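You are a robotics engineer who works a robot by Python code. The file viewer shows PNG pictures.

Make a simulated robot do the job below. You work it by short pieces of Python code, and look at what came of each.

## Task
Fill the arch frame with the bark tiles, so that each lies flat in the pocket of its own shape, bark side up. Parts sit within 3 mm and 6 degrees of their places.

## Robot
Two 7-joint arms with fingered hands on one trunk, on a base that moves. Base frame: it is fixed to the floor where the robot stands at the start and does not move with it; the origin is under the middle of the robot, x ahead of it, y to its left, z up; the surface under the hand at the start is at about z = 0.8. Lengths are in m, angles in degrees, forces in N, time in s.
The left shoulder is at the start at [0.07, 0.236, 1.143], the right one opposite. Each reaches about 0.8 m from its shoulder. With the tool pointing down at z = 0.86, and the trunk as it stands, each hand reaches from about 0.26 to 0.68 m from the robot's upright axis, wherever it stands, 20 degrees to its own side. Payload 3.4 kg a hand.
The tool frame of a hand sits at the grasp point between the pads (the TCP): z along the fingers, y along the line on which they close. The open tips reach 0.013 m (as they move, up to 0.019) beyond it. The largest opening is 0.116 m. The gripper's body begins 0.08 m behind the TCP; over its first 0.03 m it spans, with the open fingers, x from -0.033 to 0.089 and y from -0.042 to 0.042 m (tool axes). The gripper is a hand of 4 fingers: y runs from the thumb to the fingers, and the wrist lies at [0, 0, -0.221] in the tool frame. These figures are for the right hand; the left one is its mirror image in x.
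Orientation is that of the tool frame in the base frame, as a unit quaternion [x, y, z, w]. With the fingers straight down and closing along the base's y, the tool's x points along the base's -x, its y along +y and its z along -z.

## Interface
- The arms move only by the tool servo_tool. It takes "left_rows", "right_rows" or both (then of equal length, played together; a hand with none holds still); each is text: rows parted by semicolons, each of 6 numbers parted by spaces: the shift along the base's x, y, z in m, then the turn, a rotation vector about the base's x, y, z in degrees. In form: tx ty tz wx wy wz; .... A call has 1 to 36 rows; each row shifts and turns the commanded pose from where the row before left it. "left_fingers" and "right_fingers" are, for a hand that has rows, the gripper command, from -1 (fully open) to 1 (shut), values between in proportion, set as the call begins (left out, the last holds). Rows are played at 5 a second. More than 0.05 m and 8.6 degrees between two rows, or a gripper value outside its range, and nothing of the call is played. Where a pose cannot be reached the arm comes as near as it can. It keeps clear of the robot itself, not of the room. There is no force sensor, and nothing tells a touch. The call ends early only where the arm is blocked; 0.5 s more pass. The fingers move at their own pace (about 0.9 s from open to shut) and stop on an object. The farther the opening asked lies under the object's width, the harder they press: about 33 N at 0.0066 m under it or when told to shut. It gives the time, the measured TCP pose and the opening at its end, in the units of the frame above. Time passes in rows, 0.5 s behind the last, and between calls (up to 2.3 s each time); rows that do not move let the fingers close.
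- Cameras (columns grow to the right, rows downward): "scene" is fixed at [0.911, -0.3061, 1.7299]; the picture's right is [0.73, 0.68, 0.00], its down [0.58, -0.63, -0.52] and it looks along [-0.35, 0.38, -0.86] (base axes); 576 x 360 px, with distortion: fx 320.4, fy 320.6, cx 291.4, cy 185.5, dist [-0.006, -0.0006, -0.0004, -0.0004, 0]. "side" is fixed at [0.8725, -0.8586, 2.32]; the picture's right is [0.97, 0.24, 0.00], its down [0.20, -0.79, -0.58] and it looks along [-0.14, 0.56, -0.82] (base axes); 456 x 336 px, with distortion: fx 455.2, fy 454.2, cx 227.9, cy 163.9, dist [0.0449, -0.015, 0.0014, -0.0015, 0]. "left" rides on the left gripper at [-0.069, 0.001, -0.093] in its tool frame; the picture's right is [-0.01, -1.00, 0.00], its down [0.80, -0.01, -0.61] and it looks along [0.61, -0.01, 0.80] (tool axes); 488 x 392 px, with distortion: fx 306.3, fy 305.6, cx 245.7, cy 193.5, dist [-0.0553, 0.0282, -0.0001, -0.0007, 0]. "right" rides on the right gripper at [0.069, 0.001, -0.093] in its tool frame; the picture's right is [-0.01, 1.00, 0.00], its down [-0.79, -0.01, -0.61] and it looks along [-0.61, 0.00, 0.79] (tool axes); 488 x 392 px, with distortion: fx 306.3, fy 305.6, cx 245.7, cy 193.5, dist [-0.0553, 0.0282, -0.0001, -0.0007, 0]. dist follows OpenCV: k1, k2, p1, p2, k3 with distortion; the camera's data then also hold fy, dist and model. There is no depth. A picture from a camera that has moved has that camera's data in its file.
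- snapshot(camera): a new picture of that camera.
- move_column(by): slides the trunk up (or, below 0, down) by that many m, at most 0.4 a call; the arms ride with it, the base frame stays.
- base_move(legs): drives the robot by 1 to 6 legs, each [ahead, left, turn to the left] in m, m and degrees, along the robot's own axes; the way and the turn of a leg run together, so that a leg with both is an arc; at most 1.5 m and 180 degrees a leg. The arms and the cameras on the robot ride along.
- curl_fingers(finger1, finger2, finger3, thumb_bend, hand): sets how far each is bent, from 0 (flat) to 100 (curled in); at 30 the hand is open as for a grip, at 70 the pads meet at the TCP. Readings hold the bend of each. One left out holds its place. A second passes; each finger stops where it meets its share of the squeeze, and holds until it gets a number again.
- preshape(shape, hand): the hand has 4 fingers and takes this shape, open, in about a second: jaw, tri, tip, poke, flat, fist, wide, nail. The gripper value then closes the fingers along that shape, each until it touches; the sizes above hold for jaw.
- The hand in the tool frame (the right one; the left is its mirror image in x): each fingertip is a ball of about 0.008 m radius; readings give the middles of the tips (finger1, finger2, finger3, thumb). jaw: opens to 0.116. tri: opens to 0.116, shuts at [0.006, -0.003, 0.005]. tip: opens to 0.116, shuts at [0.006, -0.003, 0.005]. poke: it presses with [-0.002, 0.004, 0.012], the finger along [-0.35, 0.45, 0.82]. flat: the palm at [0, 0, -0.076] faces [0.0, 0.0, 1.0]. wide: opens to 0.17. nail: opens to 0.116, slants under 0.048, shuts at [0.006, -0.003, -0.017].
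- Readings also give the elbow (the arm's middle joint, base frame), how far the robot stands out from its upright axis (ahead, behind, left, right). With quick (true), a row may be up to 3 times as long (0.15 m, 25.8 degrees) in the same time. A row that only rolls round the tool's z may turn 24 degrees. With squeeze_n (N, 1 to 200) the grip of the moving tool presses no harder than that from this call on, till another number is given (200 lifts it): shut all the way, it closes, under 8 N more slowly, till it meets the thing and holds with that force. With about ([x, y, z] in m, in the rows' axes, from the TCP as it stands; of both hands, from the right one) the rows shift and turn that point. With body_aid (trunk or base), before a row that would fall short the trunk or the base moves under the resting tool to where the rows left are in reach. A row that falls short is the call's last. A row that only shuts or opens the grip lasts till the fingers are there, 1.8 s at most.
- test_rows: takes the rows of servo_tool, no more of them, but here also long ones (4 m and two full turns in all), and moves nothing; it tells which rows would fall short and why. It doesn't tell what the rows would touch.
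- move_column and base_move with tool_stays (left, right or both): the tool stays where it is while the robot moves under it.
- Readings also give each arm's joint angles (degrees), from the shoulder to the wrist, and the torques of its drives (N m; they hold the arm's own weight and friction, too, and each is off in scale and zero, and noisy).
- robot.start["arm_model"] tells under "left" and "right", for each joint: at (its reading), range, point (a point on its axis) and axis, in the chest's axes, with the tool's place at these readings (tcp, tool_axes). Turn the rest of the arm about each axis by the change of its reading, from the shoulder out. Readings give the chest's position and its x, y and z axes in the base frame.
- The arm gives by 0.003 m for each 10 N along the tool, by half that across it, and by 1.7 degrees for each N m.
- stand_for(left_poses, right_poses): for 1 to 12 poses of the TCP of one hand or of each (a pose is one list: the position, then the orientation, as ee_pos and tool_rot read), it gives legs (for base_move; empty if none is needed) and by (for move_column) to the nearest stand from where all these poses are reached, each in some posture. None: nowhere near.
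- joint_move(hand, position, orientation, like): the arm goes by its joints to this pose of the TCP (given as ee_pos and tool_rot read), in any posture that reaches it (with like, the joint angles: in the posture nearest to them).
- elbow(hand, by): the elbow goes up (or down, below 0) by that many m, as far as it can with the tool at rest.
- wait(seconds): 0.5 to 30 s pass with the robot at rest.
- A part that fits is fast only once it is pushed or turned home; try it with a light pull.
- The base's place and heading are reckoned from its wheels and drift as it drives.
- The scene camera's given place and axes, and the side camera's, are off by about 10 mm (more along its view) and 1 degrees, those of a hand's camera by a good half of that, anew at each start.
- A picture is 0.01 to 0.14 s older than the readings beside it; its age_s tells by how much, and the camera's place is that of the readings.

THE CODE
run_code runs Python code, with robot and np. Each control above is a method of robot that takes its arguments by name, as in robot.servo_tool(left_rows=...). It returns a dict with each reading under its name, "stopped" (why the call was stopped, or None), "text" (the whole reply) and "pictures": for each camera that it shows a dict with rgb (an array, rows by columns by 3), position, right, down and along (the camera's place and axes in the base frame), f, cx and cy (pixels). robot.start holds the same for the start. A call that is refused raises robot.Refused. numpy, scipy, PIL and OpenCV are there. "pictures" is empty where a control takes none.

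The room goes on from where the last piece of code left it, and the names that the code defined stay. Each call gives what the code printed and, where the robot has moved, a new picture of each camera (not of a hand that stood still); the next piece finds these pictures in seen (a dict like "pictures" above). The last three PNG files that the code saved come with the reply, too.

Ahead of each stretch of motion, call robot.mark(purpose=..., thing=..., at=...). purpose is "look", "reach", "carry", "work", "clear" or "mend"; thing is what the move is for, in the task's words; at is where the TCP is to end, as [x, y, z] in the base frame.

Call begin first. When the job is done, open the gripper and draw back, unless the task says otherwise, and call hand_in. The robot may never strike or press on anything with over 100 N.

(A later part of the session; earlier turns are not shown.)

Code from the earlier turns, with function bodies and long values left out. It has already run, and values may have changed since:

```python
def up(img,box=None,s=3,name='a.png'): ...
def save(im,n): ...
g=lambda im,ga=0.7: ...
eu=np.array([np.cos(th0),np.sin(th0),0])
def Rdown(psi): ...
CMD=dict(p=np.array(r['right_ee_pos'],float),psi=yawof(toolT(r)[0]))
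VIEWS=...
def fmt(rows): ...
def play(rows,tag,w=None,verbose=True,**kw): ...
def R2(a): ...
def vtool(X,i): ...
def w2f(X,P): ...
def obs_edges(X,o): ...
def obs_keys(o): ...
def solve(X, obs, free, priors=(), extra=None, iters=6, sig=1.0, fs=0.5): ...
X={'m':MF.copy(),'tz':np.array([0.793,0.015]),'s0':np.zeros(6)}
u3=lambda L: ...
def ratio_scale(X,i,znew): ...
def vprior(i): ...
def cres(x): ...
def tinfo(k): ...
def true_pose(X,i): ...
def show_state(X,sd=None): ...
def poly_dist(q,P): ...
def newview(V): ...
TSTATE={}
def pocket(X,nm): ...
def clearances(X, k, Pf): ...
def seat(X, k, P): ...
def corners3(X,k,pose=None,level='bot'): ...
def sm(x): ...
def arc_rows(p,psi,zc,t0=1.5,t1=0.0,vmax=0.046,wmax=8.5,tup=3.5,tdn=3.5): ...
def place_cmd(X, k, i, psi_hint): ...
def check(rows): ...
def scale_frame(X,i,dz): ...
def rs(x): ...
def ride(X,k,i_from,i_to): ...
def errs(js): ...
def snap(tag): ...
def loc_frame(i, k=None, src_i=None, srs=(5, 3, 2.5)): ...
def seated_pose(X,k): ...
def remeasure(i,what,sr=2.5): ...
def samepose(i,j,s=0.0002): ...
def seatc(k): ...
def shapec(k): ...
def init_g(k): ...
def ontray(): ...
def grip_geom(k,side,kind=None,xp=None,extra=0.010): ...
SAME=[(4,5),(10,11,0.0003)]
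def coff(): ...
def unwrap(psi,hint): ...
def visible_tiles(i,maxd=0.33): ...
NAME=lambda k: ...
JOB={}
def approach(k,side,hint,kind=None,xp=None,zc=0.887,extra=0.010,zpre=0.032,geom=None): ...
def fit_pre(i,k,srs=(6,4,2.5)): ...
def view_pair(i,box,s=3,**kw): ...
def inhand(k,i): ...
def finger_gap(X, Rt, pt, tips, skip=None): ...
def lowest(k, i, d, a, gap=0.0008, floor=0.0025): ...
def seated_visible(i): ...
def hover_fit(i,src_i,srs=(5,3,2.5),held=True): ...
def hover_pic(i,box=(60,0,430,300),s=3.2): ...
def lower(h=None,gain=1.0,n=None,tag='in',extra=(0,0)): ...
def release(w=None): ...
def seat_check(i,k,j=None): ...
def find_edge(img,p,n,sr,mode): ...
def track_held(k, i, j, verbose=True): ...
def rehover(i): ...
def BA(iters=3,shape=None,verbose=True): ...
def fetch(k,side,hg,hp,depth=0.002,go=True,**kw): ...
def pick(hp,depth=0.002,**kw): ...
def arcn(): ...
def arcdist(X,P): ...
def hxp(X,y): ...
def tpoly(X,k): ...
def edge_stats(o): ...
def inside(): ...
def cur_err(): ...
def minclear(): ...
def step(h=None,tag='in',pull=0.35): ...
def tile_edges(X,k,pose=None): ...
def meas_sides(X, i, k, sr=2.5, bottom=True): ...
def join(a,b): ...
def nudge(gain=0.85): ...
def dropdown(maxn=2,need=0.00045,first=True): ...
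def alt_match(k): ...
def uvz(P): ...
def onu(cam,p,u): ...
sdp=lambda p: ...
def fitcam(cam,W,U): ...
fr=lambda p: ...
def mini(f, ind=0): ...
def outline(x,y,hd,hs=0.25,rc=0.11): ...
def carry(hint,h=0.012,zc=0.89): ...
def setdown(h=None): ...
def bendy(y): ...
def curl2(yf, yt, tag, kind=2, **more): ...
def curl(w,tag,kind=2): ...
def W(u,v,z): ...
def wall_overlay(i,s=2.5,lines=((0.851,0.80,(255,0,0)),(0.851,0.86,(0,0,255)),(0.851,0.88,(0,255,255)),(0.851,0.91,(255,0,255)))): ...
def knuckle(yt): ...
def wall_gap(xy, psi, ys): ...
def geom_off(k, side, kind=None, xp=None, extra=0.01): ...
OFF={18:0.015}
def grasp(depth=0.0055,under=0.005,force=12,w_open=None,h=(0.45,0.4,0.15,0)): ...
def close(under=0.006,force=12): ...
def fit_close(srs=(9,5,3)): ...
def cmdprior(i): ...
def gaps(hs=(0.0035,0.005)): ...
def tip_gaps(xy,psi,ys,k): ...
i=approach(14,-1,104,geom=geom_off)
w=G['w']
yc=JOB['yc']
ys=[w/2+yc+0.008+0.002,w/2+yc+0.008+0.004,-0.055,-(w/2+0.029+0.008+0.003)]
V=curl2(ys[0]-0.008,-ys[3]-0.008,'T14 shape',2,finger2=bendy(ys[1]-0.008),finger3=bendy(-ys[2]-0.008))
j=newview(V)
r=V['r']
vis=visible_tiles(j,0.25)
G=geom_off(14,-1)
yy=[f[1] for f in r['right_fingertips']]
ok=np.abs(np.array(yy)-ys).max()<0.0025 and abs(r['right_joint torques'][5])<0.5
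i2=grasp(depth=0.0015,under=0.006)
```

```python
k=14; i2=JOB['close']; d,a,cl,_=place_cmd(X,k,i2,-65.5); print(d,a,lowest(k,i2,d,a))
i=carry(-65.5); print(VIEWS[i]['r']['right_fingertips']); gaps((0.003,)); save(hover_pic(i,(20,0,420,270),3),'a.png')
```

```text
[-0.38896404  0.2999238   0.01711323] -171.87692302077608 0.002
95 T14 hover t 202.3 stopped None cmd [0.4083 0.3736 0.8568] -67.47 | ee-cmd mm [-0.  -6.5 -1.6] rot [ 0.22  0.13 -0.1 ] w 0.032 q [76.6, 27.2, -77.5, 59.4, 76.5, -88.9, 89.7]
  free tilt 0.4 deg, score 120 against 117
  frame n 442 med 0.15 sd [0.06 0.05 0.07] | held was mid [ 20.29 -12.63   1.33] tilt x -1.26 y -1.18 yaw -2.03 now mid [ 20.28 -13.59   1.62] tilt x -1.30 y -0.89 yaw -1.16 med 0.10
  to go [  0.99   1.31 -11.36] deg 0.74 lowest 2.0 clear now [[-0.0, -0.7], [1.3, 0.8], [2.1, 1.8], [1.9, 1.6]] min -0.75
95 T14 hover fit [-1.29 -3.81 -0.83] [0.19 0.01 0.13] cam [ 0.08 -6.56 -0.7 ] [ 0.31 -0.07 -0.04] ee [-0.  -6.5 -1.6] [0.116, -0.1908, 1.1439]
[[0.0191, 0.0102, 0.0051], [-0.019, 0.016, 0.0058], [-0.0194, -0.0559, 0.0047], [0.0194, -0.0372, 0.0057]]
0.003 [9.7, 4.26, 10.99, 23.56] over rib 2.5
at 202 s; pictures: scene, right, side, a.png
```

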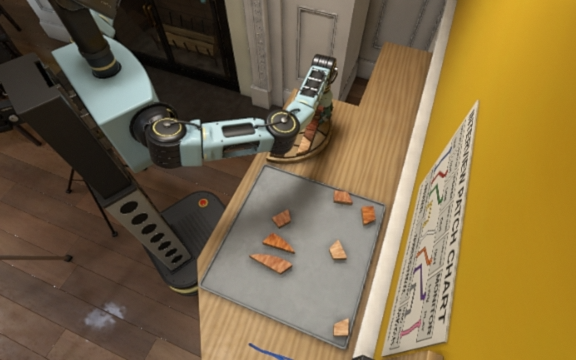

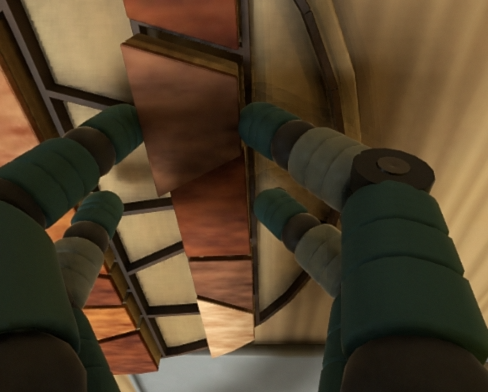

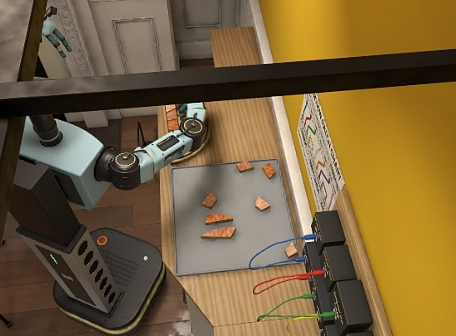

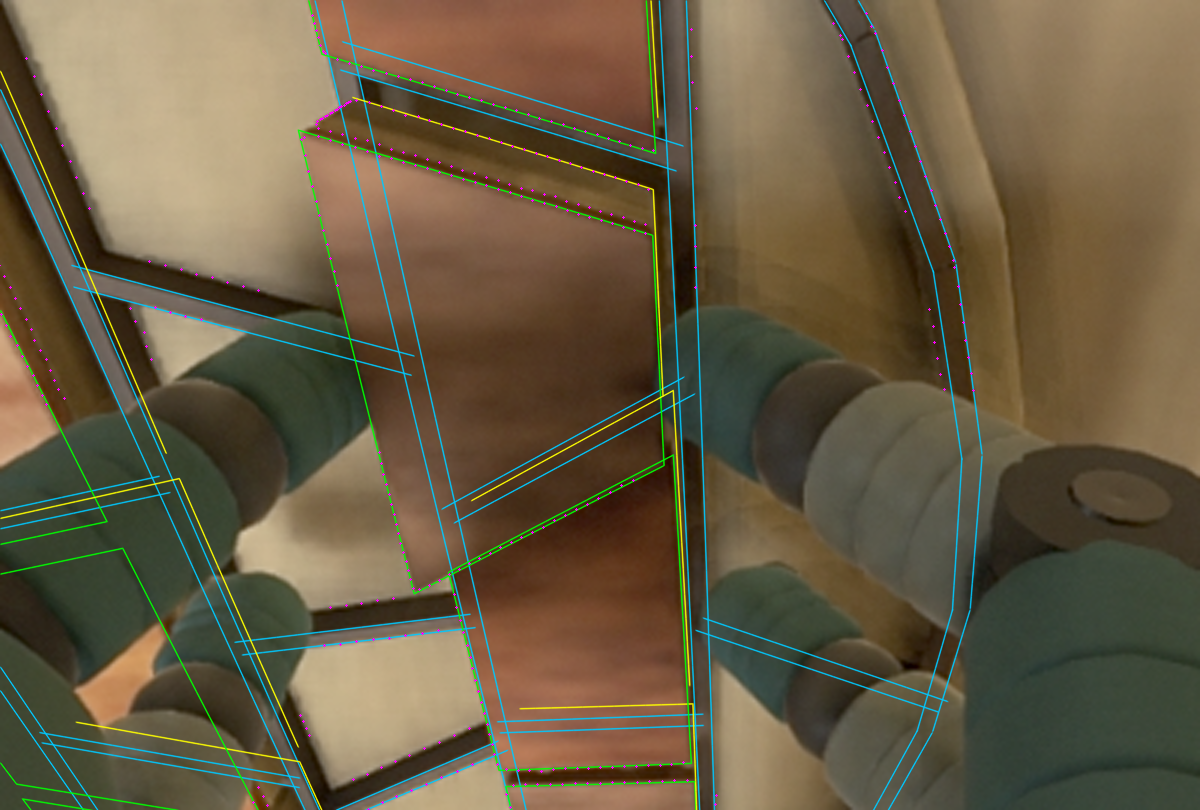

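```python
FOFF=np.array([-0.0013,-0.0035,-0.0007])
setdown(0.003); save(hover_pic(len(VIEWS)-1,(20,0,420,270),3),'b.png')
```

```text
96 T14 hover2 t 203.0 stopped None cmd [0.4093 0.3748 0.8542] -66.73 | ee-cmd mm [-0.3 -5.8 -0. ] rot [-0.1   0.06 -0.02] w 0.032 q [76.6, 26.6, -77.6, 58.0, 76.5, -88.7, 88.1]
  free tilt 0.2 deg, score 114 against 112
  frame n 424 med 0.14 sd [0.05 0.04 0.07] | held was mid [ 20.29 -12.63   1.33] tilt x -1.26 y -1.18 yaw -2.03 now mid [ 20.26 -13.56   1.63] tilt x -1.14 y -1.06 yaw -1.15 med 0.12
  to go [-0.72 -0.35 -8.94] deg -0.08 lowest 2.0 clear now [[1.6, 1.6], [0.5, 0.5], [0.0, 0.1], [0.6, 0.7]] min 0.00
96 T14 hover2 fit [-0.54 -3.31 -0.63] [ 0.04 -0.    0.21] cam [-1.25 -4.9  -0.73] [ 0.11 -0.04  0.04] ee [-0.3 -5.8 -0. ] [0.1159, -0.1908, 1.1439]
97 T14 in t 203.9 stopped None cmd [0.4089 0.3745 0.8483] -66.81 | ee-cmd mm [-0.6 -6.1  1.4] rot [0.   0.   0.07] w 0.032 q [76.0, 26.5, -77.7, 58.1, 76.2, -88.2, 88.2]
  free tilt 0.4 deg, score 95 against 94
  frame n 455 med 0.15 sd [0.05 0.04 0.06] | held was mid [ 20.29 -12.63   1.33] tilt x -1.26 y -1.18 yaw -2.03 now mid [ 20.32 -13.45   1.53] tilt x -1.23 y -1.00 yaw -1.06 med 0.12
  to go [ 0.53  0.05 -3.76] deg -0.05 lowest 2.0 clear now [[0.3, 0.3], [1.3, 1.3], [1.3, 1.3], [0.9, 0.9]] min 0.29
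97 T14 in fit [-1.44 -3.48  0.02] [ 0.07 -0.03  0.35] cam [-1.8  -6.14  0.19] [ 0.14 -0.07  0.18] ee [-0.6 -6.1  1.4] [0.1159, -0.1908, 1.1439]
  underside over floor [3.5 4.6 3.7 3.2]
98 T14 open t 204.9 stopped None w 0.0466 bend [64.0, 65.0, 37.0, 45.0]
  seated? corner heights [0.5 0.4 0.5 0.6] sd z 0.45 shift [-0.3 -0.6] med 0.11 n [38 22  0 30  0  0  0  0  0  0  0 29] clear [[0.4, 0.4], [0.8, 0.7], [1.2, 1.2], [1.3, 1.4]]
  moved on release [ 0.31 -0.46 -3.28]
  as flat: med 0.17 clear [[0.2, 0.2], [0.7, 0.7], [1.4, 1.4], [1.6, 1.6]]
at 205 s; pictures: scene, right, side, a.png, b.png
```

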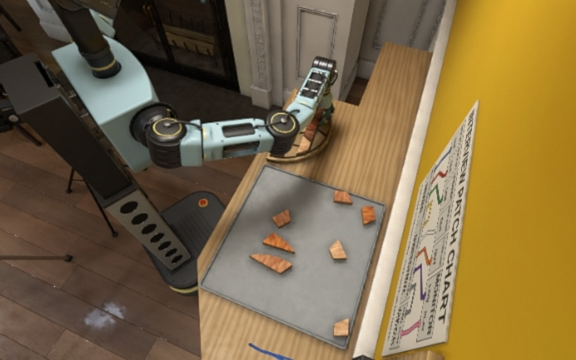

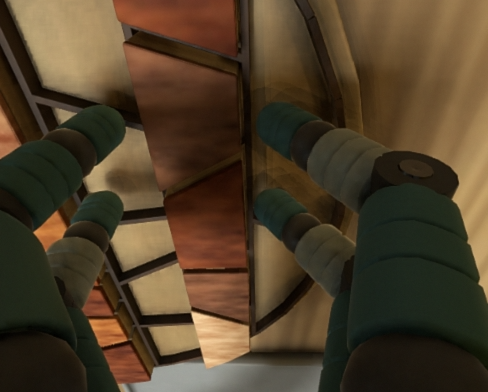

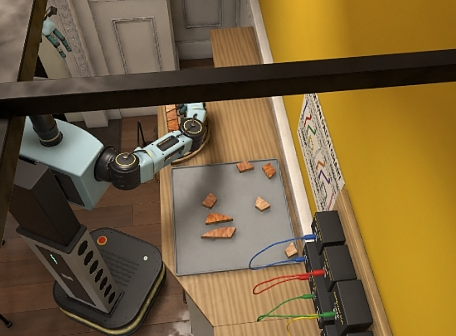

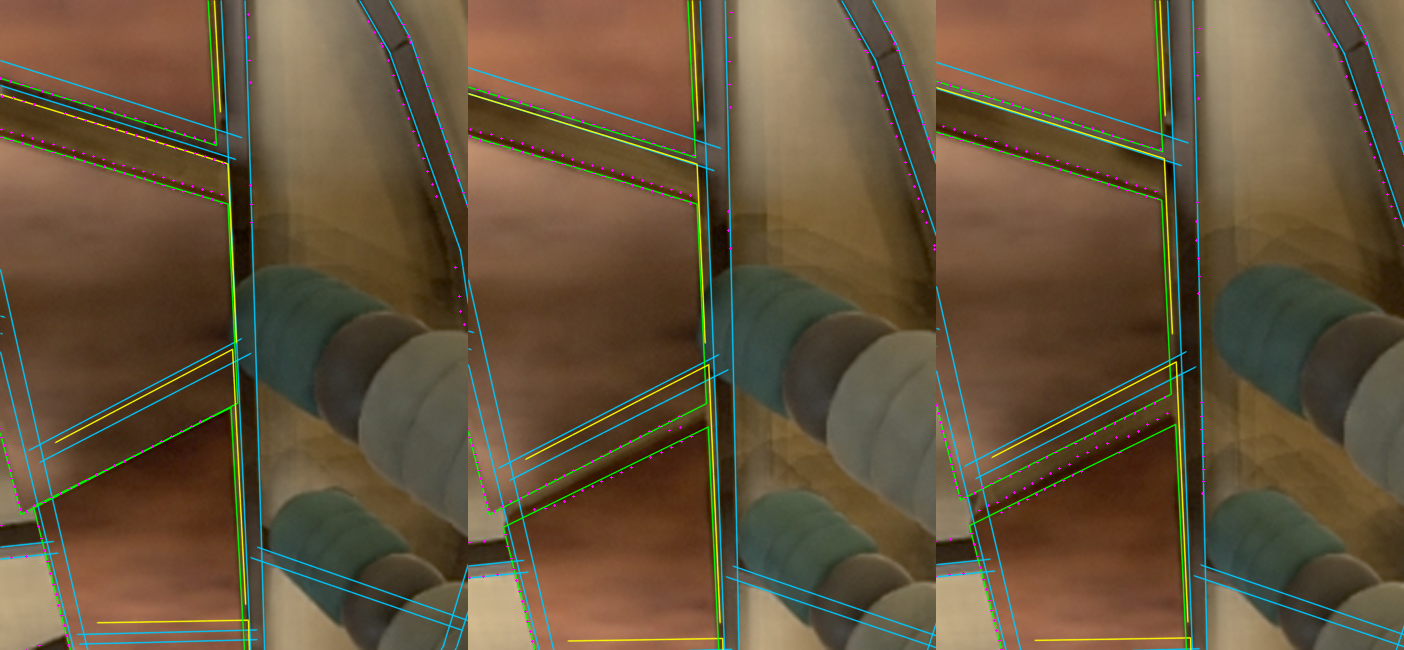

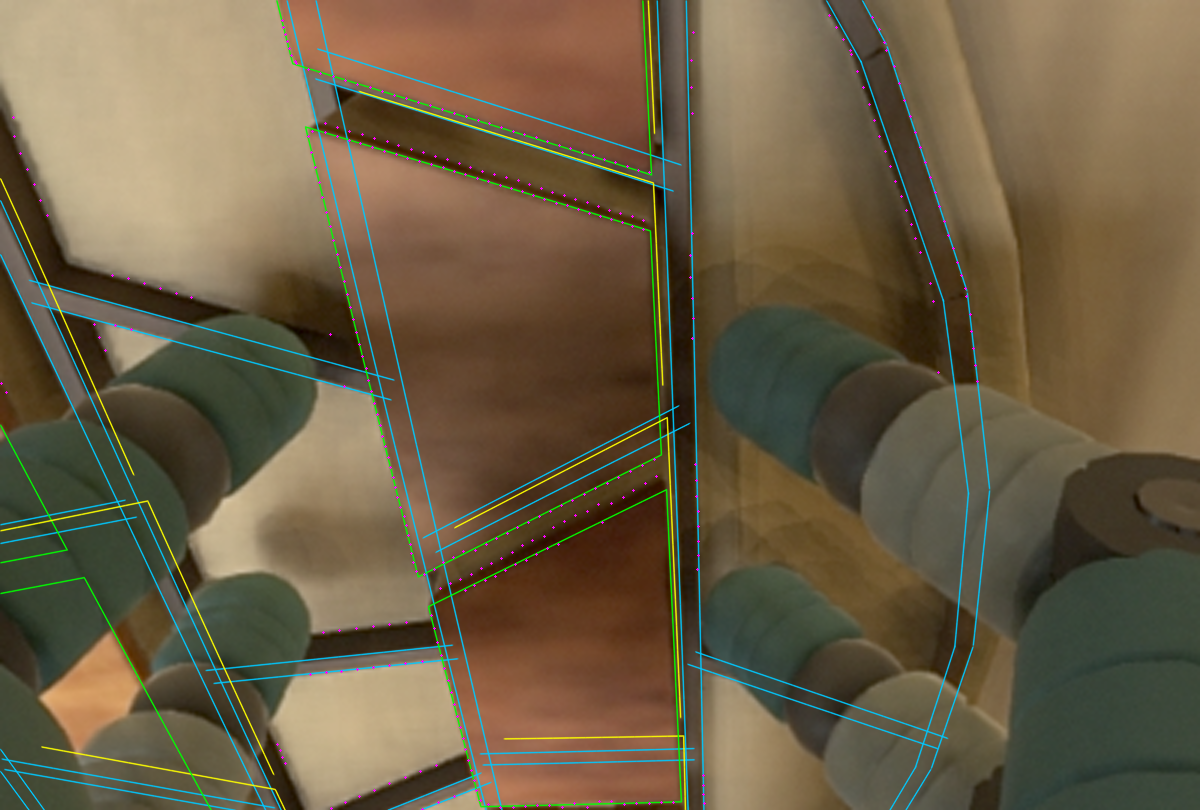

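```python
def approach(k,side,hint,kind=None,xp=None,zc=0.887,extra=0.010,zpre=0.032,geom=None,w_travel=None,**job):
    JOB.clear(); JOB.update(job); G=(geom or grip_geom)(k,side,kind,xp,extra); JOB.update(k=k,side=side,kind=G['kind'],xp=xp,extra=extra,geom=geom or grip_geom)
    psi=unwrap(G['psi'],hint); tgt=np.r_[G['xy'],X['tz'].sum()+zpre]-coff()[:3]
    rows=check(arc_rows(tgt,psi,zc,t0=2,t1=0.5))
    robot.mark(purpose='reach',thing=NAME(k),at=[round(float(v),3) for v in (*G['xy'],X['tz'].sum())])
    i=newview(play(rows,'T%d pre'%k,w=w_travel or G['w']+extra)); JOB['pre']=i
    return i
def close(under=0.006,force=12):
    k,i1=JOB['k'],JOB['down']; G=JOB['geom'](k,JOB['side'],JOB['kind'],JOB['xp'],JOB['extra'])
    if G['kind']==4 or JOB.get('gv'): i2=newview(play(np.zeros((1,6)),'T%d close'%k,w=G['w']-under,squeeze_n=force))
    else: i2=newview(curl(G['w']-under-0.001,'T%d close'%k,G['kind']))
    nm='p%d_%d'%(k,i2); X[nm]=np.zeros(6); VIEWS[i2]['tiles'][k]=nm; SAME.append((i1,i2)); JOB.update(close=i2,w=G['w'])
    X['v%d'%i2]=X['v%d'%i1].copy(); solve(X,[],{'v%d'%i2:None},[],[samepose(i1,i2)])
    if 'drag' in G:
        Rt,pt=vtool(X,i2); f=VIEWS[i2]['r']['right_fingertips']; ym=(f[1][1]+f[2][1])/2 if G['kind']==-2 else (f[0][1]+f[3][1])/2
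        G0=G['xy']+JOB.get('off',OFF.get(k,0))*Rdown(G['psi'])[:2,1]; X[nm][:2]=Rt[:2,1]*((pt[:2]+ym*Rt[:2,1]-G0)@Rt[:2,1])
    return fit_close()
def release(w=None):
    k=JOB['k']; j=JOB['last']
    robot.mark(purpose='clear',thing=NAME(k),at=(CMD['p']+[0,0,0.035]).round(3).tolist())
    w=w or JOB['w']+0.010
    i=newview(play(np.zeros((1,6)),'T%d open'%k,w=w) if (JOB['kind']==4 or JOB.get('gv')) else curl(w,'T%d open'%k,JOB['kind']))
    JOB['before']=corners3(X,k,VIEWS[j]['tiles'][k])
    nm='q%d'%k; X[nm]=seated_pose(X,k); TSTATE[k]=nm; VIEWS[i]['tiles']=dict(TSTATE); X['v%d'%i]=X['v%d'%j].copy(); solve(X,[],{'v%d'%i:None},[],[samepose(i,j)])
    return seat_check(i,k,j)
print(VIEWS[-1]['r']['right_fingertips'])
G=grip_geom(13,-1,2,0.002); print({k:G[k] for k in ('kind','psi','w','own','near')},wall_gap(G['xy'],G['psi'],[.05,.05,-.05,-.05]))
fetch(13,-1,-27,-65.5,go=False,kind=2,xp=0.002,w_travel=0.082,gv=True); errs([JOB['pre']]); print(alt_match(13))
```

```text
[[0.0194, 0.0171, 0.0049], [-0.019, 0.016, 0.0058], [-0.0194, -0.0559, 0.0047], [0.0192, -0.0445, 0.0051]]
{'kind': 2, 'psi': np.float64(-27.07966921606065), 'w': np.float64(0.037502484489477704), 'own': array([-0.00250256,  0.01585879,  0.00334041, -0.00250457]), 'near': (11, np.float64(0.08737564152313787))} [0.7854 0.8107 0.7275 0.7021]
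99 T13 pre t 209.4 stopped None cmd [0.7936 0.0139 0.8573] -27.08 | ee-cmd mm [-0.5 -7.  -0.1] rot [-0.11  0.03 -0.21] w 0.0821 q [65.2, 103.8, -82.9, 83.9, 97.9, -73.8, -2.2]
T13 B2 w 37.6 clear 0.76 sd 0.05 rms 0.13 n 123 | off [-0.3  0.5] yaw -0.0 own [-2.5 15.8  3.3 -2.5] near T11 87.3 tz [0.8058 0.0192]
stopped before the grip
99 T13 pre fit [-0.52 -3.78 -0.55] [-0.07  0.04  0.02] cam [-1.23 -7.36  0.95] [-0.04  0.06 -0.16] ee [-0.5 -7.  -0.1] [0.1173, -0.192, 1.142]
[(np.float64(0.22), 'B2'), (np.float64(2.54), 'B1'), (np.float64(2.95), 'A2')]
at 209 s; pictures: scene, right, side, a.png
```

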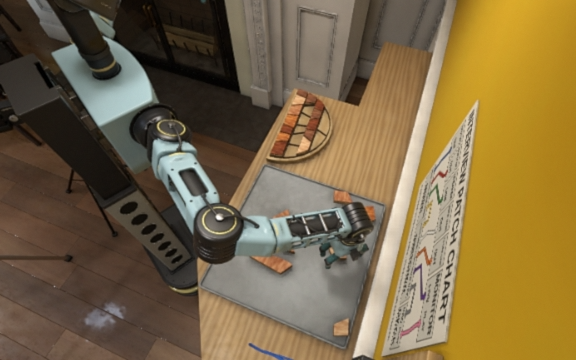

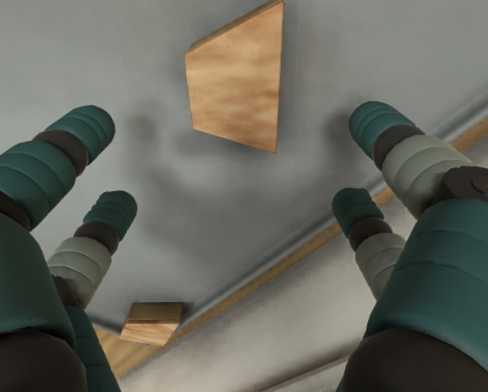

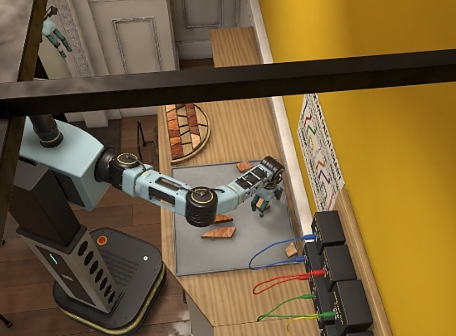

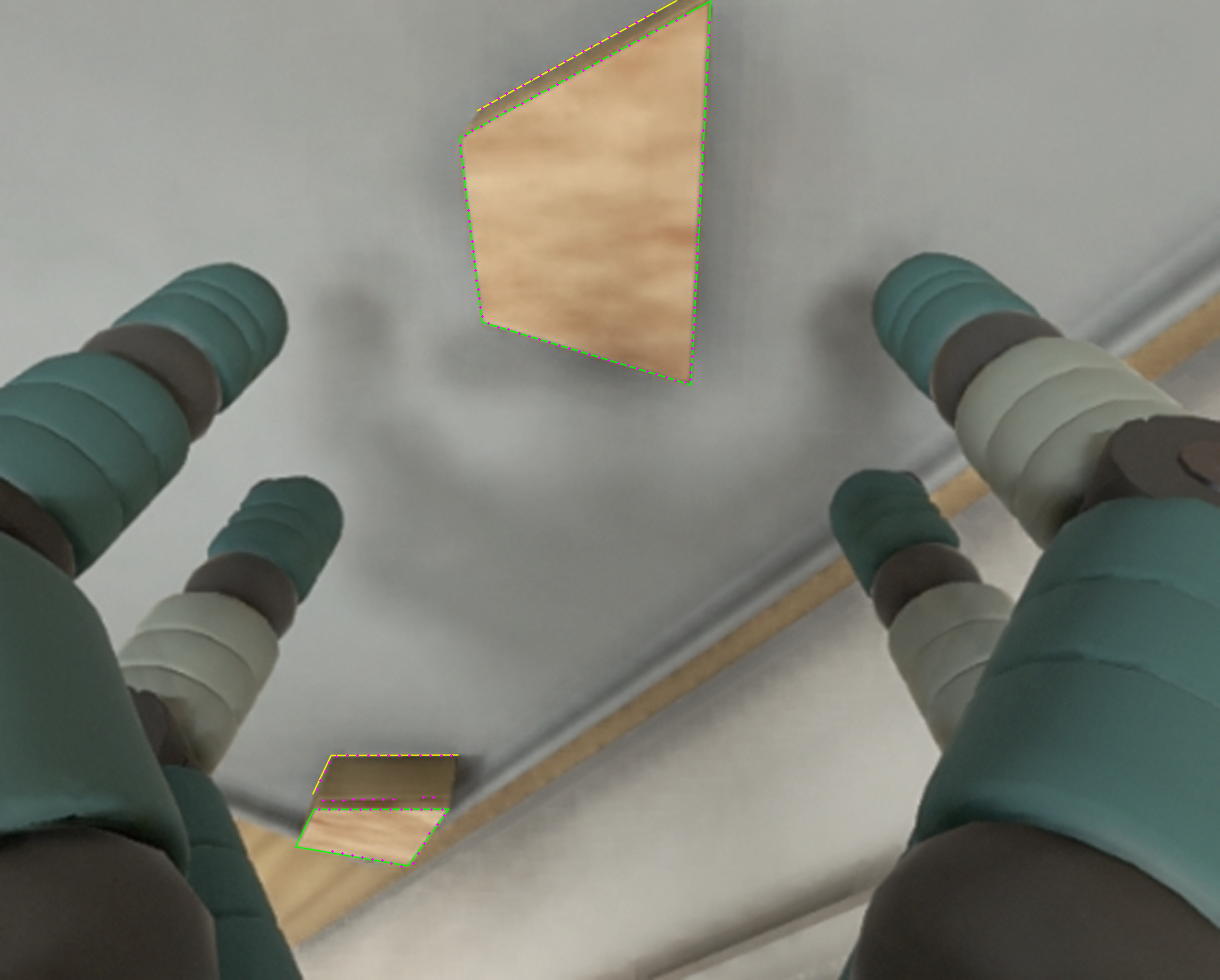

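```python
pick(-65.5,0.0002,w_open=0.0476)
```

```text
100 T13 down t 210.8 stopped None cmd [0.7933 0.0144 0.8293] -27.11 | ee-cmd mm [-0.5 -6.4  0.9] rot [-0.08  0.14 -0.18] w 0.0464 q [63.5, 101.9, -85.9, 82.4, 98.7, -69.2, -2.4]
  torques [-0.04, -0.04, 0.07] off [ 0.2 -0.3] z -0.1
101 T13 close t 212.3 stopped None cmd [0.7933 0.0144 0.8293] -27.11 | ee-cmd mm [-0.4 -6.4  1. ] rot [-0.08  0.14 -0.18] w 0.03 q [63.5, 101.9, -85.9, 82.4, 98.7, -69.2, -2.4]
shift mm [0.1  0.36] deg 0.10 rms 0.16 clear 0.76 sd 0.05 mid [20.63  0.2   3.83] tilt x -0.05 y 0.12 yaw 0.02 tips [[0.0186, 0.0249, 0.005], [-0.0184, 0.0153, 0.0029], [-0.0191, -0.015, 0.003], [0.0197, -0.0246, 0.0049]]
102 T13 hover t 217.5 stopped None cmd [0.3504 0.3745 0.8623] -65.46 | ee-cmd mm [-0.1 -7.4 -0.9] rot [0.16 0.03 0.37] w 0.0316 q [76.7, 21.3, -76.6, 60.6, 74.9, -90.9, 94.1]
  free tilt 0.4 deg, score 93 against 89
  frame n 487 med 0.21 sd [0.04 0.04 0.05] | held was mid [20.63  0.2   3.83] tilt x -0.05 y 0.12 yaw 0.02 now mid [20.71  0.69  4.19] tilt x -1.11 y 0.02 yaw -0.16 med 0.15
  to go [ -0.49   0.94 -14.82] deg -0.52 lowest 10.5 clear now [[0.5, 0.7], [-0.4, 0.1], [0.6, 1.2], [1.5, 1.7]] min -0.41
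102 T13 hover fit [-1.49 -4.42 -0.26] [ 0.11 -0.02  0.33] cam [-2.13 -7.26 -0.77] [ 0.29 -0.04  0.25] ee [-0.1 -7.4 -0.9] [0.1154, -0.191, 1.1417]
at 218 s; pictures: scene, right, side, a.png
```

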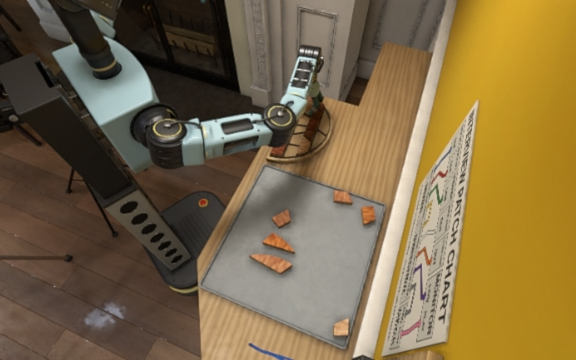

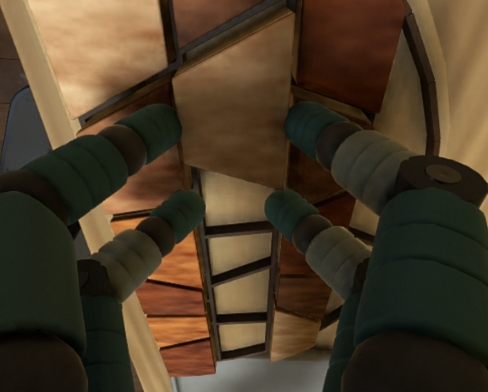

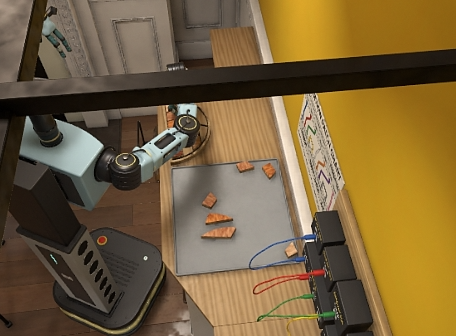

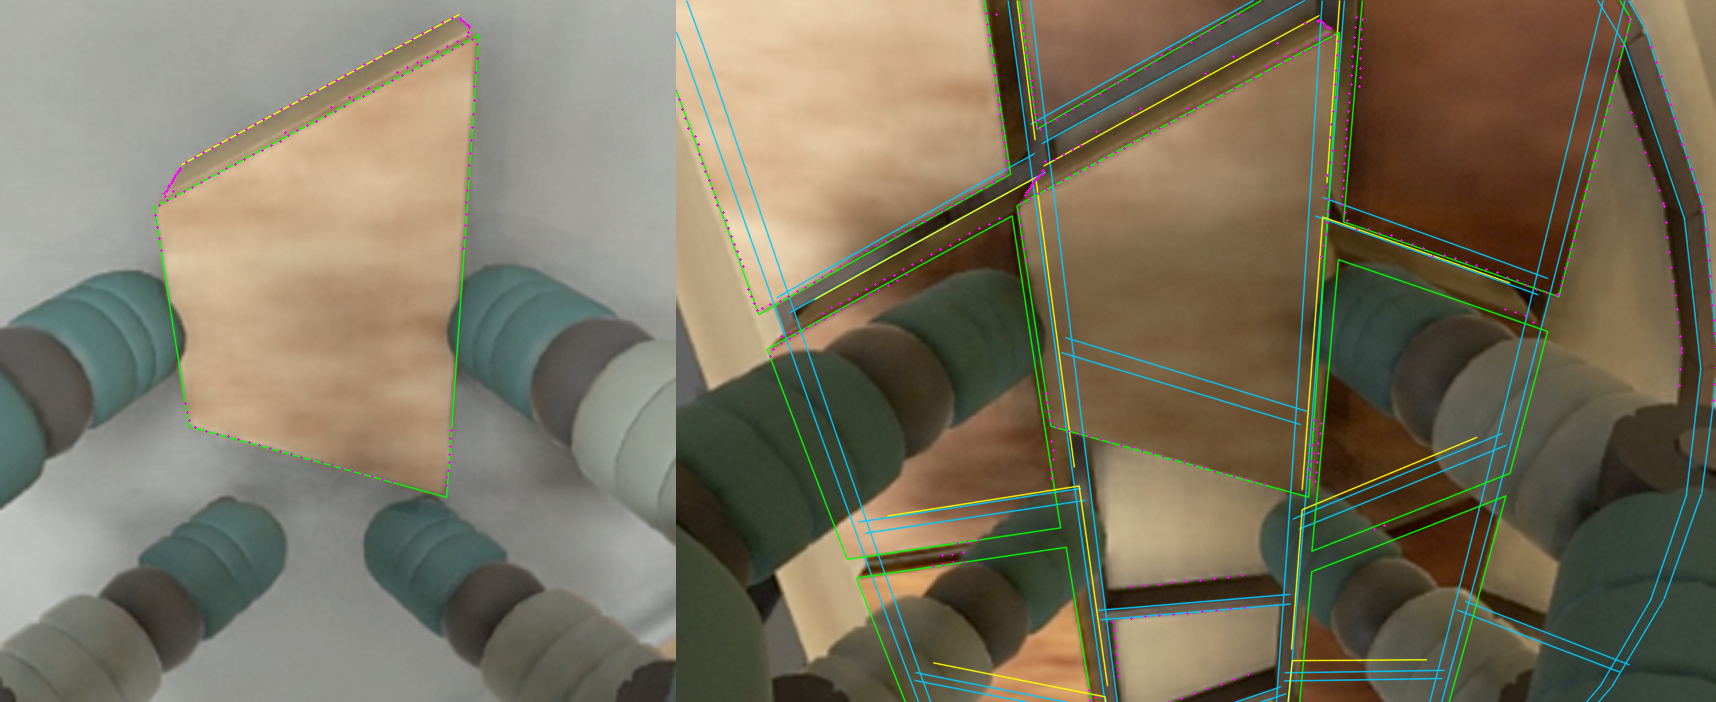

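```python
FOFF=np.array([-0.0013,-0.0038,-0.0005])
dropdown(maxn=2,need=0.00045)
```

```text
103 T13 low t 218.6 stopped None cmd [0.3499 0.3752 0.858 ] -65.98 | ee-cmd mm [-1.6 -6.8 -0.3] rot [ 0.03 -0.16  0.22] w 0.0316 q [76.4, 20.9, -76.6, 59.9, 74.6, -90.6, 94.3]
  free tilt 0.3 deg, score 94 against 89
  frame n 476 med 0.17 sd [0.04 0.04 0.05] | held was mid [20.63  0.2   3.83] tilt x -0.05 y 0.12 yaw 0.02 now mid [20.73  0.49  4.36] tilt x -1.41 y 0.54 yaw 0.03 med 0.17
  to go [ -0.25   0.36 -10.37] deg 0.15 lowest 10.3 clear now [[0.9, 0.8], [0.4, 0.4], [0.7, 0.5], [1.4, 1.2]] min 0.40
103 T13 low fit [-1.13 -4.41 -0.18] [-0.02 -0.05  0.37] cam [-0.85 -7.13 -0.66] [ 0.11 -0.23  0.24] ee [-1.6 -6.8 -0.3] [0.1154, -0.191, 1.1417]
104 T13 fine t 219.4 stopped None cmd [0.3497 0.3755 0.8578] -65.98 | ee-cmd mm [-1.4 -7.1 -0. ] rot [ 0.03 -0.16  0.22] w 0.0316 q [76.4, 20.9, -76.6, 59.9, 74.6, -90.6, 94.3]
  free tilt 0.4 deg, score 88 against 85
  frame n 480 med 0.16 sd [0.04 0.04 0.05] | held was mid [20.63  0.2   3.83] tilt x -0.05 y 0.12 yaw 0.02 now mid [20.68  0.57  4.26] tilt x -1.23 y 0.13 yaw -0.02 med 0.20
  to go [ -0.26   0.33 -10.5 ] deg 0.11 lowest 10.3 clear now [[0.9, 0.8], [0.4, 0.5], [0.6, 0.5], [1.3, 1.1]] min 0.42
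104 T13 fine fit [-0.86 -4.67 -0.03] [-0.01 -0.04  0.36] cam [-0.56 -7.42 -0.56] [ 0.12 -0.22  0.24] ee [-1.4 -7.1 -0. ] [0.1154, -0.191, 1.1417]
105 T13 fine t 220.3 stopped None cmd [0.3495 0.3757 0.8576] -65.98 | ee-cmd mm [-0.5 -6.9  0.5] rot [ 0.03 -0.16  0.22] w 0.0317 q [76.4, 20.8, -76.6, 59.5, 74.6, -90.5, 94.1]
  free tilt 0.2 deg, score 91 against 88
  frame n 477 med 0.19 sd [0.04 0.05 0.05] | held was mid [20.63  0.2   3.83] tilt x -0.05 y 0.12 yaw 0.02 now mid [20.7   0.4   4.28] tilt x -1.53 y 0.79 yaw 0.07 med 0.15
  to go [ -0.34  -0.1  -10.18] deg 0.19 lowest 10.3 clear now [[1.2, 1.1], [0.9, 0.9], [0.4, 0.2], [1.2, 0.9]] min 0.22
105 T13 fine fit [-0.66 -4.38 -0.08] [-0.01 -0.02  0.37] cam [-1.14 -6.66  0.48] [ 0.09 -0.13  0.24] ee [-0.5 -6.9  0.5] [0.1153, -0.1912, 1.1417]
at 220 s; pictures: scene, right, side, a.png
```

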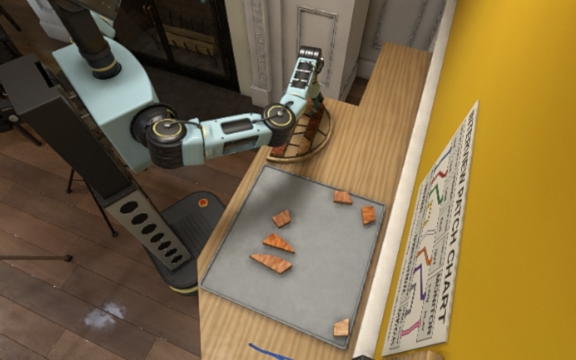

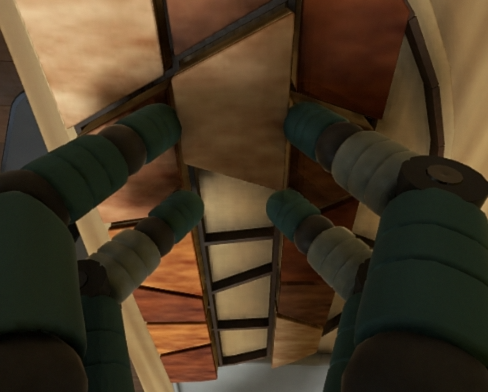

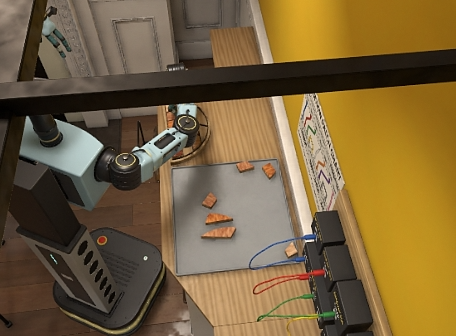

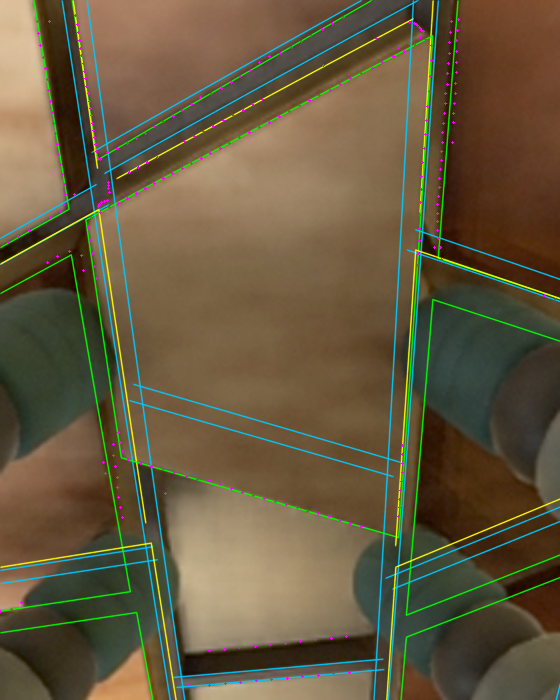

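```python
def under_tool(k,i):
    Rt,pt=vtool(X,i); return (corners3(X,k,VIEWS[i]['tiles'][k])-pt)@Rt
k=13
for i in (101,102,103,104,105):
    B=under_tool(k,i); print(i,(B.mean(0)*1e3).round(2),inhand(k,i),VIEWS[i]['r']['right_fingertips'])
sav={i:X[VIEWS[i]['tiles'][k]].copy() for i in (103,104,105)}
for i in (103,104,105):
    track_held(k,i,101); B=under_tool(k,i); print(i,'photometric',(B.mean(0)*1e3).round(2),inhand(k,i),(clearances(X,k,w2f(X,corners3(X,k,VIEWS[i]['tiles'][k])))*1e3).round(2).tolist()); X[VIEWS[i]['tiles'][k]]=sav[i]
Bm=np.mean([under_tool(k,i) for i in (102,103,104,105)],0); Rt,pt=vtool(X,105)
print('averaged',(clearances(X,k,w2f(X,Bm@Rt.T+pt))*1e3).round(2).tolist())
up(g(VIEWS[105]['cam']['rgb'],0.55),(150,0,330,240),5,'a.png');
```

```text
101 [20.62  0.23 23.02] mid [20.63  0.2   3.83] tilt x -0.05 y 0.12 yaw 0.02 [[0.0186, 0.0249, 0.005], [-0.0184, 0.0153, 0.0029], [-0.0191, -0.015, 0.003], [0.0197, -0.0246, 0.0049]]
102 [20.34  0.7  23.38] mid [20.71  0.69  4.19] tilt x -1.11 y 0.02 yaw -0.16 [[0.019, 0.0266, 0.0049], [-0.0199, 0.0191, 0.0039], [-0.0186, -0.0201, 0.0043], [0.0197, -0.0246, 0.0049]]
103 [20.26  0.67 23.54] mid [20.73  0.49  4.36] tilt x -1.41 y 0.54 yaw 0.03 [[0.019, 0.0266, 0.0049], [-0.0192, 0.0212, 0.0039], [-0.0195, -0.0208, 0.0043], [0.0197, -0.0246, 0.0049]]
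104 [20.26  0.61 23.45] mid [20.68  0.57  4.26] tilt x -1.23 y 0.13 yaw -0.02 [[0.019, 0.0266, 0.0049], [-0.019, 0.0198, 0.0039], [-0.0191, -0.0202, 0.0033], [0.0197, -0.0246, 0.0049]]
105 [20.19  0.67 23.46] mid [20.7   0.4   4.28] tilt x -1.53 y 0.79 yaw 0.07 [[0.0187, 0.0255, 0.0053], [-0.0194, 0.0217, 0.0041], [-0.0191, -0.0202, 0.0033], [0.0197, -0.0246, 0.0049]]
  slip: underside moved [-1.92  1.12  2.05] rot [-2.86 -4.59 -0.78] ncc 0.81 -> 0.80
103 photometric [18.7   1.35 25.07] mid [20.24  0.34  5.97] tilt x -4.61 y 3.00 yaw -0.64 [[1.43, 1.68], [-1.0, -0.36], [-0.31, 0.25], [2.73, 3.11]]
  slip: underside moved [-2.01  0.67  2.04] rot [-1.34 -4.55 -0.57] ncc 0.84 -> 0.79
104 photometric [18.61  0.9  25.06] mid [20.15  0.41  5.94] tilt x -4.59 y 1.48 yaw -0.49 [[1.07, 1.24], [-1.13, -0.65], [0.13, 0.53], [2.75, 2.93]]
  slip: underside moved [-2.14  0.84  1.88] rot [-2.17 -5.21 -0.6 ] ncc 0.82 -> 0.81
105 photometric [18.47  1.07 24.9 ] mid [20.23  0.3   5.8 ] tilt x -5.24 y 2.31 yaw -0.48 [[1.47, 1.64], [-0.73, -0.2], [-0.25, 0.14], [2.66, 2.88]]
averaged [[1.17, 1.09], [0.91, 0.96], [0.37, 0.28], [1.06, 0.89]]
at 220 s; pictures: a.png
```

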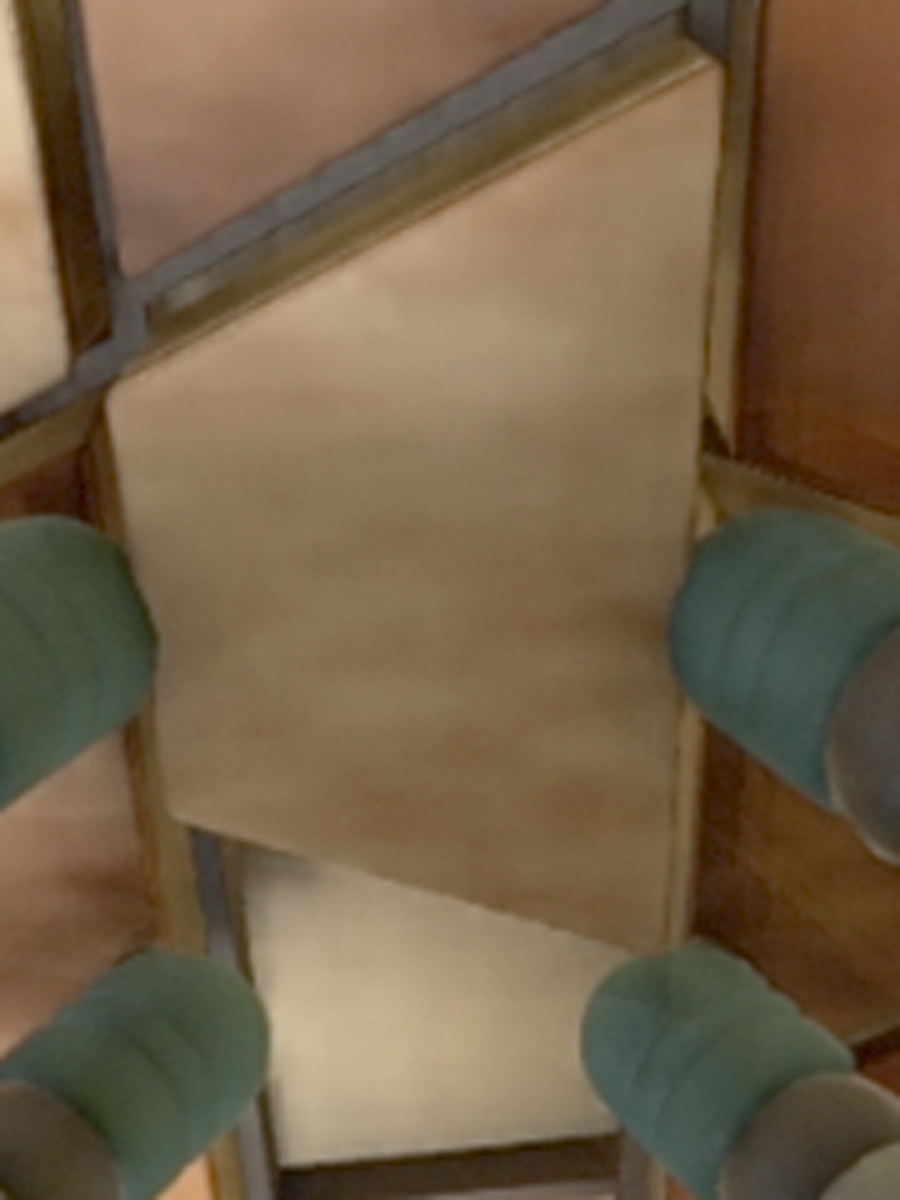

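```python
i=release(); save(hover_pic(i,(60,0,430,270),3),'a.png')
```

```text
106 T13 open t 221.6 stopped None cmd [0.3495 0.3757 0.8576] -65.98 | ee-cmd mm [-0.7 -6.7  1. ] rot [ 0.03 -0.16  0.22] w 0.0478 q [76.4, 20.7, -76.6, 59.6, 74.6, -90.5, 94.2]
  seated? corner heights [-0.2 -0.2 -0.  -0. ] sd z 0.23 shift [0.1 0.9] med 0.10 n [20 23 41 32  0  0  0  0  0  0  0  4] clear [[1.2, 1.3], [1.5, 1.9], [0.0, 0.4], [0.2, 0.4]]
  moved on release [ -0.22   0.73 -10.29]
  as flat: med 0.13 clear [[1.1, 1.3], [1.5, 1.9], [0.1, 0.5], [0.2, 0.3]]
at 222 s; pictures: scene, right, side, a.png
```

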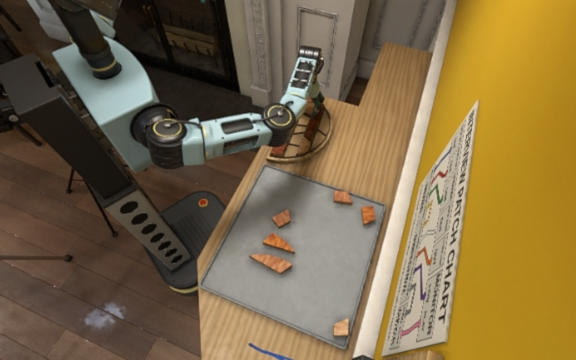

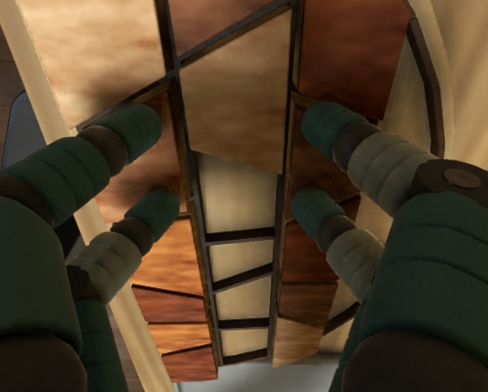

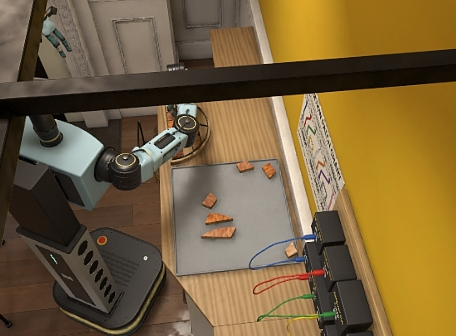

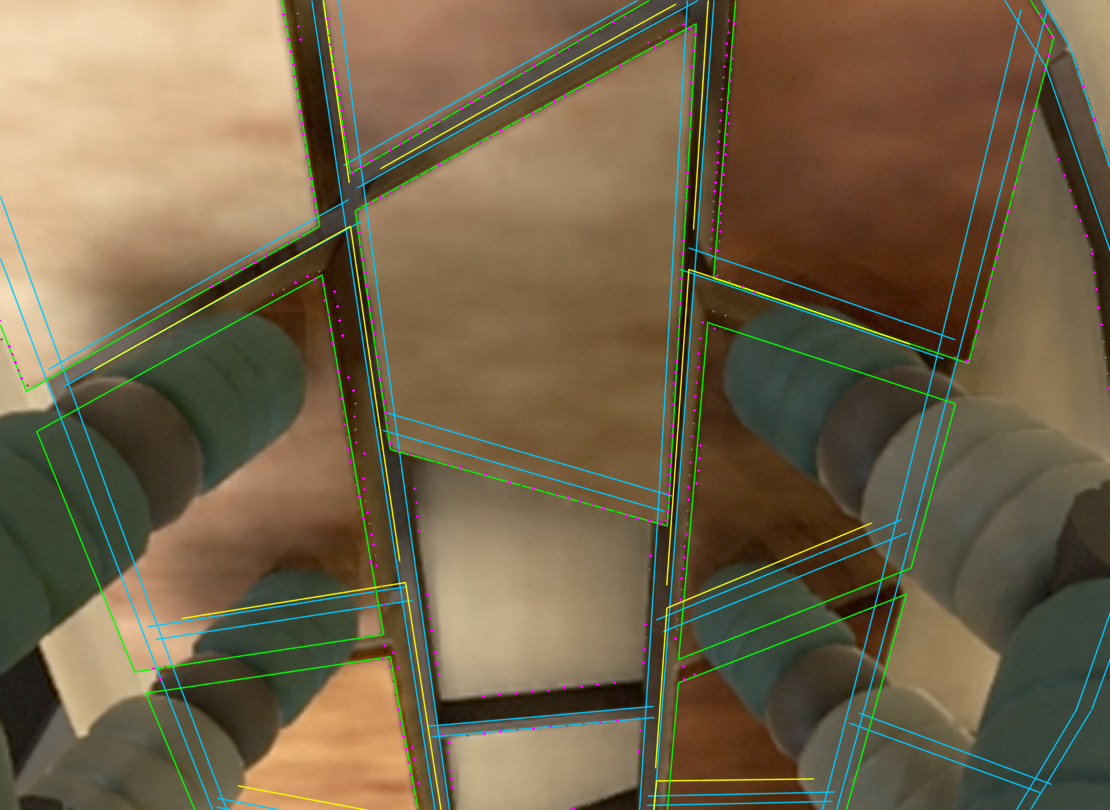

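```python
c,a,L=tinfo(20); print(c,a,(L*1e3).round(1).tolist(),alt_match(20),uvz(np.c_[tpoly(X,20),np.zeros(4)]).tolist())
def geom_rake(k,side,kind=None,xp=None,extra=0.01):
    c,a,L=tinfo(k); A=R2(np.radians(a)); w=(L[2,1]+L[3,1]-L[0,1]-L[1,1])/2
    xt=(L[0,0]+L[1,0])/2; yt=(L[0,1]+L[1,1])/2-0.0028+0.058+JOB.get('back',0)
    return dict(k=k,side=side,kind=2,xp=xp,xy=c+A@[xt,yt],psi=a-180,w=w,own=np.zeros(4),near=(0,1.0),A=A,loc=np.array([xt,yt]))
JOB.clear(); G=geom_rake(20,1); print(G['psi'],uvz(np.r_[G['xy'],0][None]),wall_gap(G['xy'],G['psi'],[.066,.066,-.066,-.066]),tip_gaps(G['xy'],G['psi'],[.066,.066,-.066,-.066],20))
R=Rdown(G['psi']); print('knuckle u',[round(float((np.r_[G['xy'],0]+R@[x,knuckle(0.066)[0],0])@eu+0.0115),4) for x in (0.019,-0.019)])
JOB['back']=0.012; G=geom_rake(20,1)
tgt=np.r_[G['xy'],X['tz'].sum()+0.028]-coff()[:3]; rows=arc_rows(tgt,unwrap(G['psi'],-57),0.887,t0=2,t1=0.5); print(len(rows),robot.test_rows(right_rows=fmt(rows))['text'][:300])
P=CMD['p']+np.cumsum(rows[:,:3],0); Y=CMD['psi']+np.cumsum(rows[:,5]); print([(round(float(wall_gap(p[:2],a_,[.066,.066,-.066,-.066]).max()),3),round(p[2],3)) for p,a_ in zip(P[-6:],Y[-6:])])
```

```text
[ 0.91452929 -0.13822032] 125.26834879709965 [[-15.6, -17.4], [27.0, -17.5], [7.0, 20.2], [-20.2, 20.1]] [(np.float64(0.39), 'B4'), (np.float64(2.03), 'A6'), (np.float64(5.06), 'C4')] [[0.8249, -0.4676, 0.0], [0.8145, -0.4263, 0.0], [0.7829, -0.455, 0.0], [0.7897, -0.4813, 0.0]]
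-54.73165120290035 [[ 0.7662 -0.4606  0.    ]] [0.8335 0.8429 0.7276 0.7182] {20: [2.8, 2.8, 75.6, 77.4]}
knuckle u [0.8279, 0.8373]
21 every row is in reach
right fingertips at the last pose, as now bent (base frame): [[0.885, -0.132, 0.848], [0.907, -0.163, 0.848], [0.856, -0.199, 0.848], [0.833, -0.169, 0.848]]
[(0.771, np.float64(0.887)), (0.789, np.float64(0.887)), (0.807, np.float64(0.885)), (0.823, np.float64(0.874)), (0.832, np.float64(0.86)), (0.833, np.float64(0.853))]
at 222 s; pictures: scene, side
```

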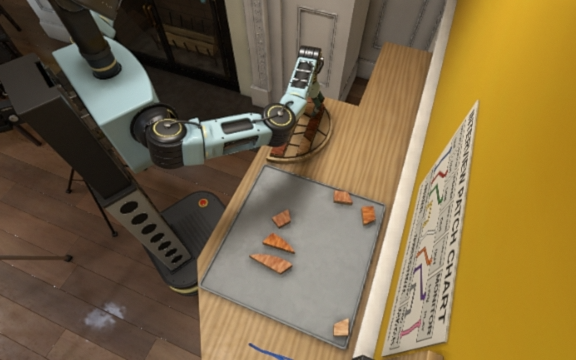

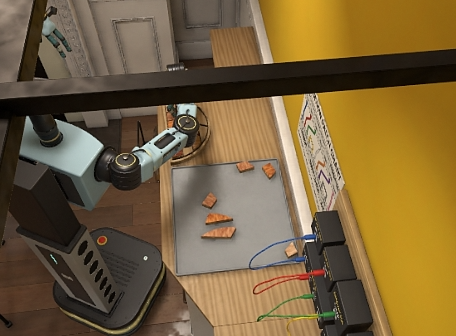

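```python
i=approach(20,1,-55,geom=geom_rake,zpre=0.030,w_travel=0.0476,back=0.004,gv=True)
r=VIEWS[i]['r']; print(r['stopped'],r['right_joint torques'][4:],r['right_fingertips'],uvz(np.array([r['right_elbow']])))
G=fit_pre(i,20); errs([i]); c,a,L=tinfo(20); print(c,a,(L*1e3).round(1).tolist(),alt_match(20))
save(wall_overlay(i,lines=((0.853,0.802,(255,0,0)),(0.853,0.875,(0,255,255)))),'a.png')
```

```text
107 T20 pre t 227.0 stopped None cmd [ 0.8779 -0.1544  0.8553] -54.73 | ee-cmd mm [-1.4 -6.7 -0. ] rot [0.   0.26 0.06] w 0.0479 q [70.8, 112.9, -97.2, 63.7, 108.7, -71.4, -6.9]
None [-0.07, 0.0, 0.1] [[0.0197, 0.0323, 0.0046], [-0.0189, 0.0325, 0.0049], [-0.0185, -0.0324, 0.0048], [0.0191, -0.0325, 0.0052]] [[ 0.4692 -0.4783  1.1655]]
T20 B4 w 37.6 clear 0.71 sd 0.05 rms 0.48 n 68 | off [0.5 0.1] yaw -0.0 own [0. 0. 0. 0.] near T0 1000.0 tz [0.8058 0.0192]
107 T20 pre fit [-1.14 -3.69 -0.76] [-0.01  0.15  0.19] cam [-1.48 -6.75 -1.48] [0.03 0.19 0.06] ee [-1.4 -6.7 -0. ] [0.1159, -0.1925, 1.1434]
[ 0.9146655  -0.13835133] 125.41203072319055 [[-15.7, -17.4], [26.9, -17.4], [7.1, 20.2], [-20.1, 20.2]] [(np.float64(0.34), 'B4'), (np.float64(1.99), 'A6'), (np.float64(5.1), 'C4')]
at 227 s; pictures: scene, right, side, a.png
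```

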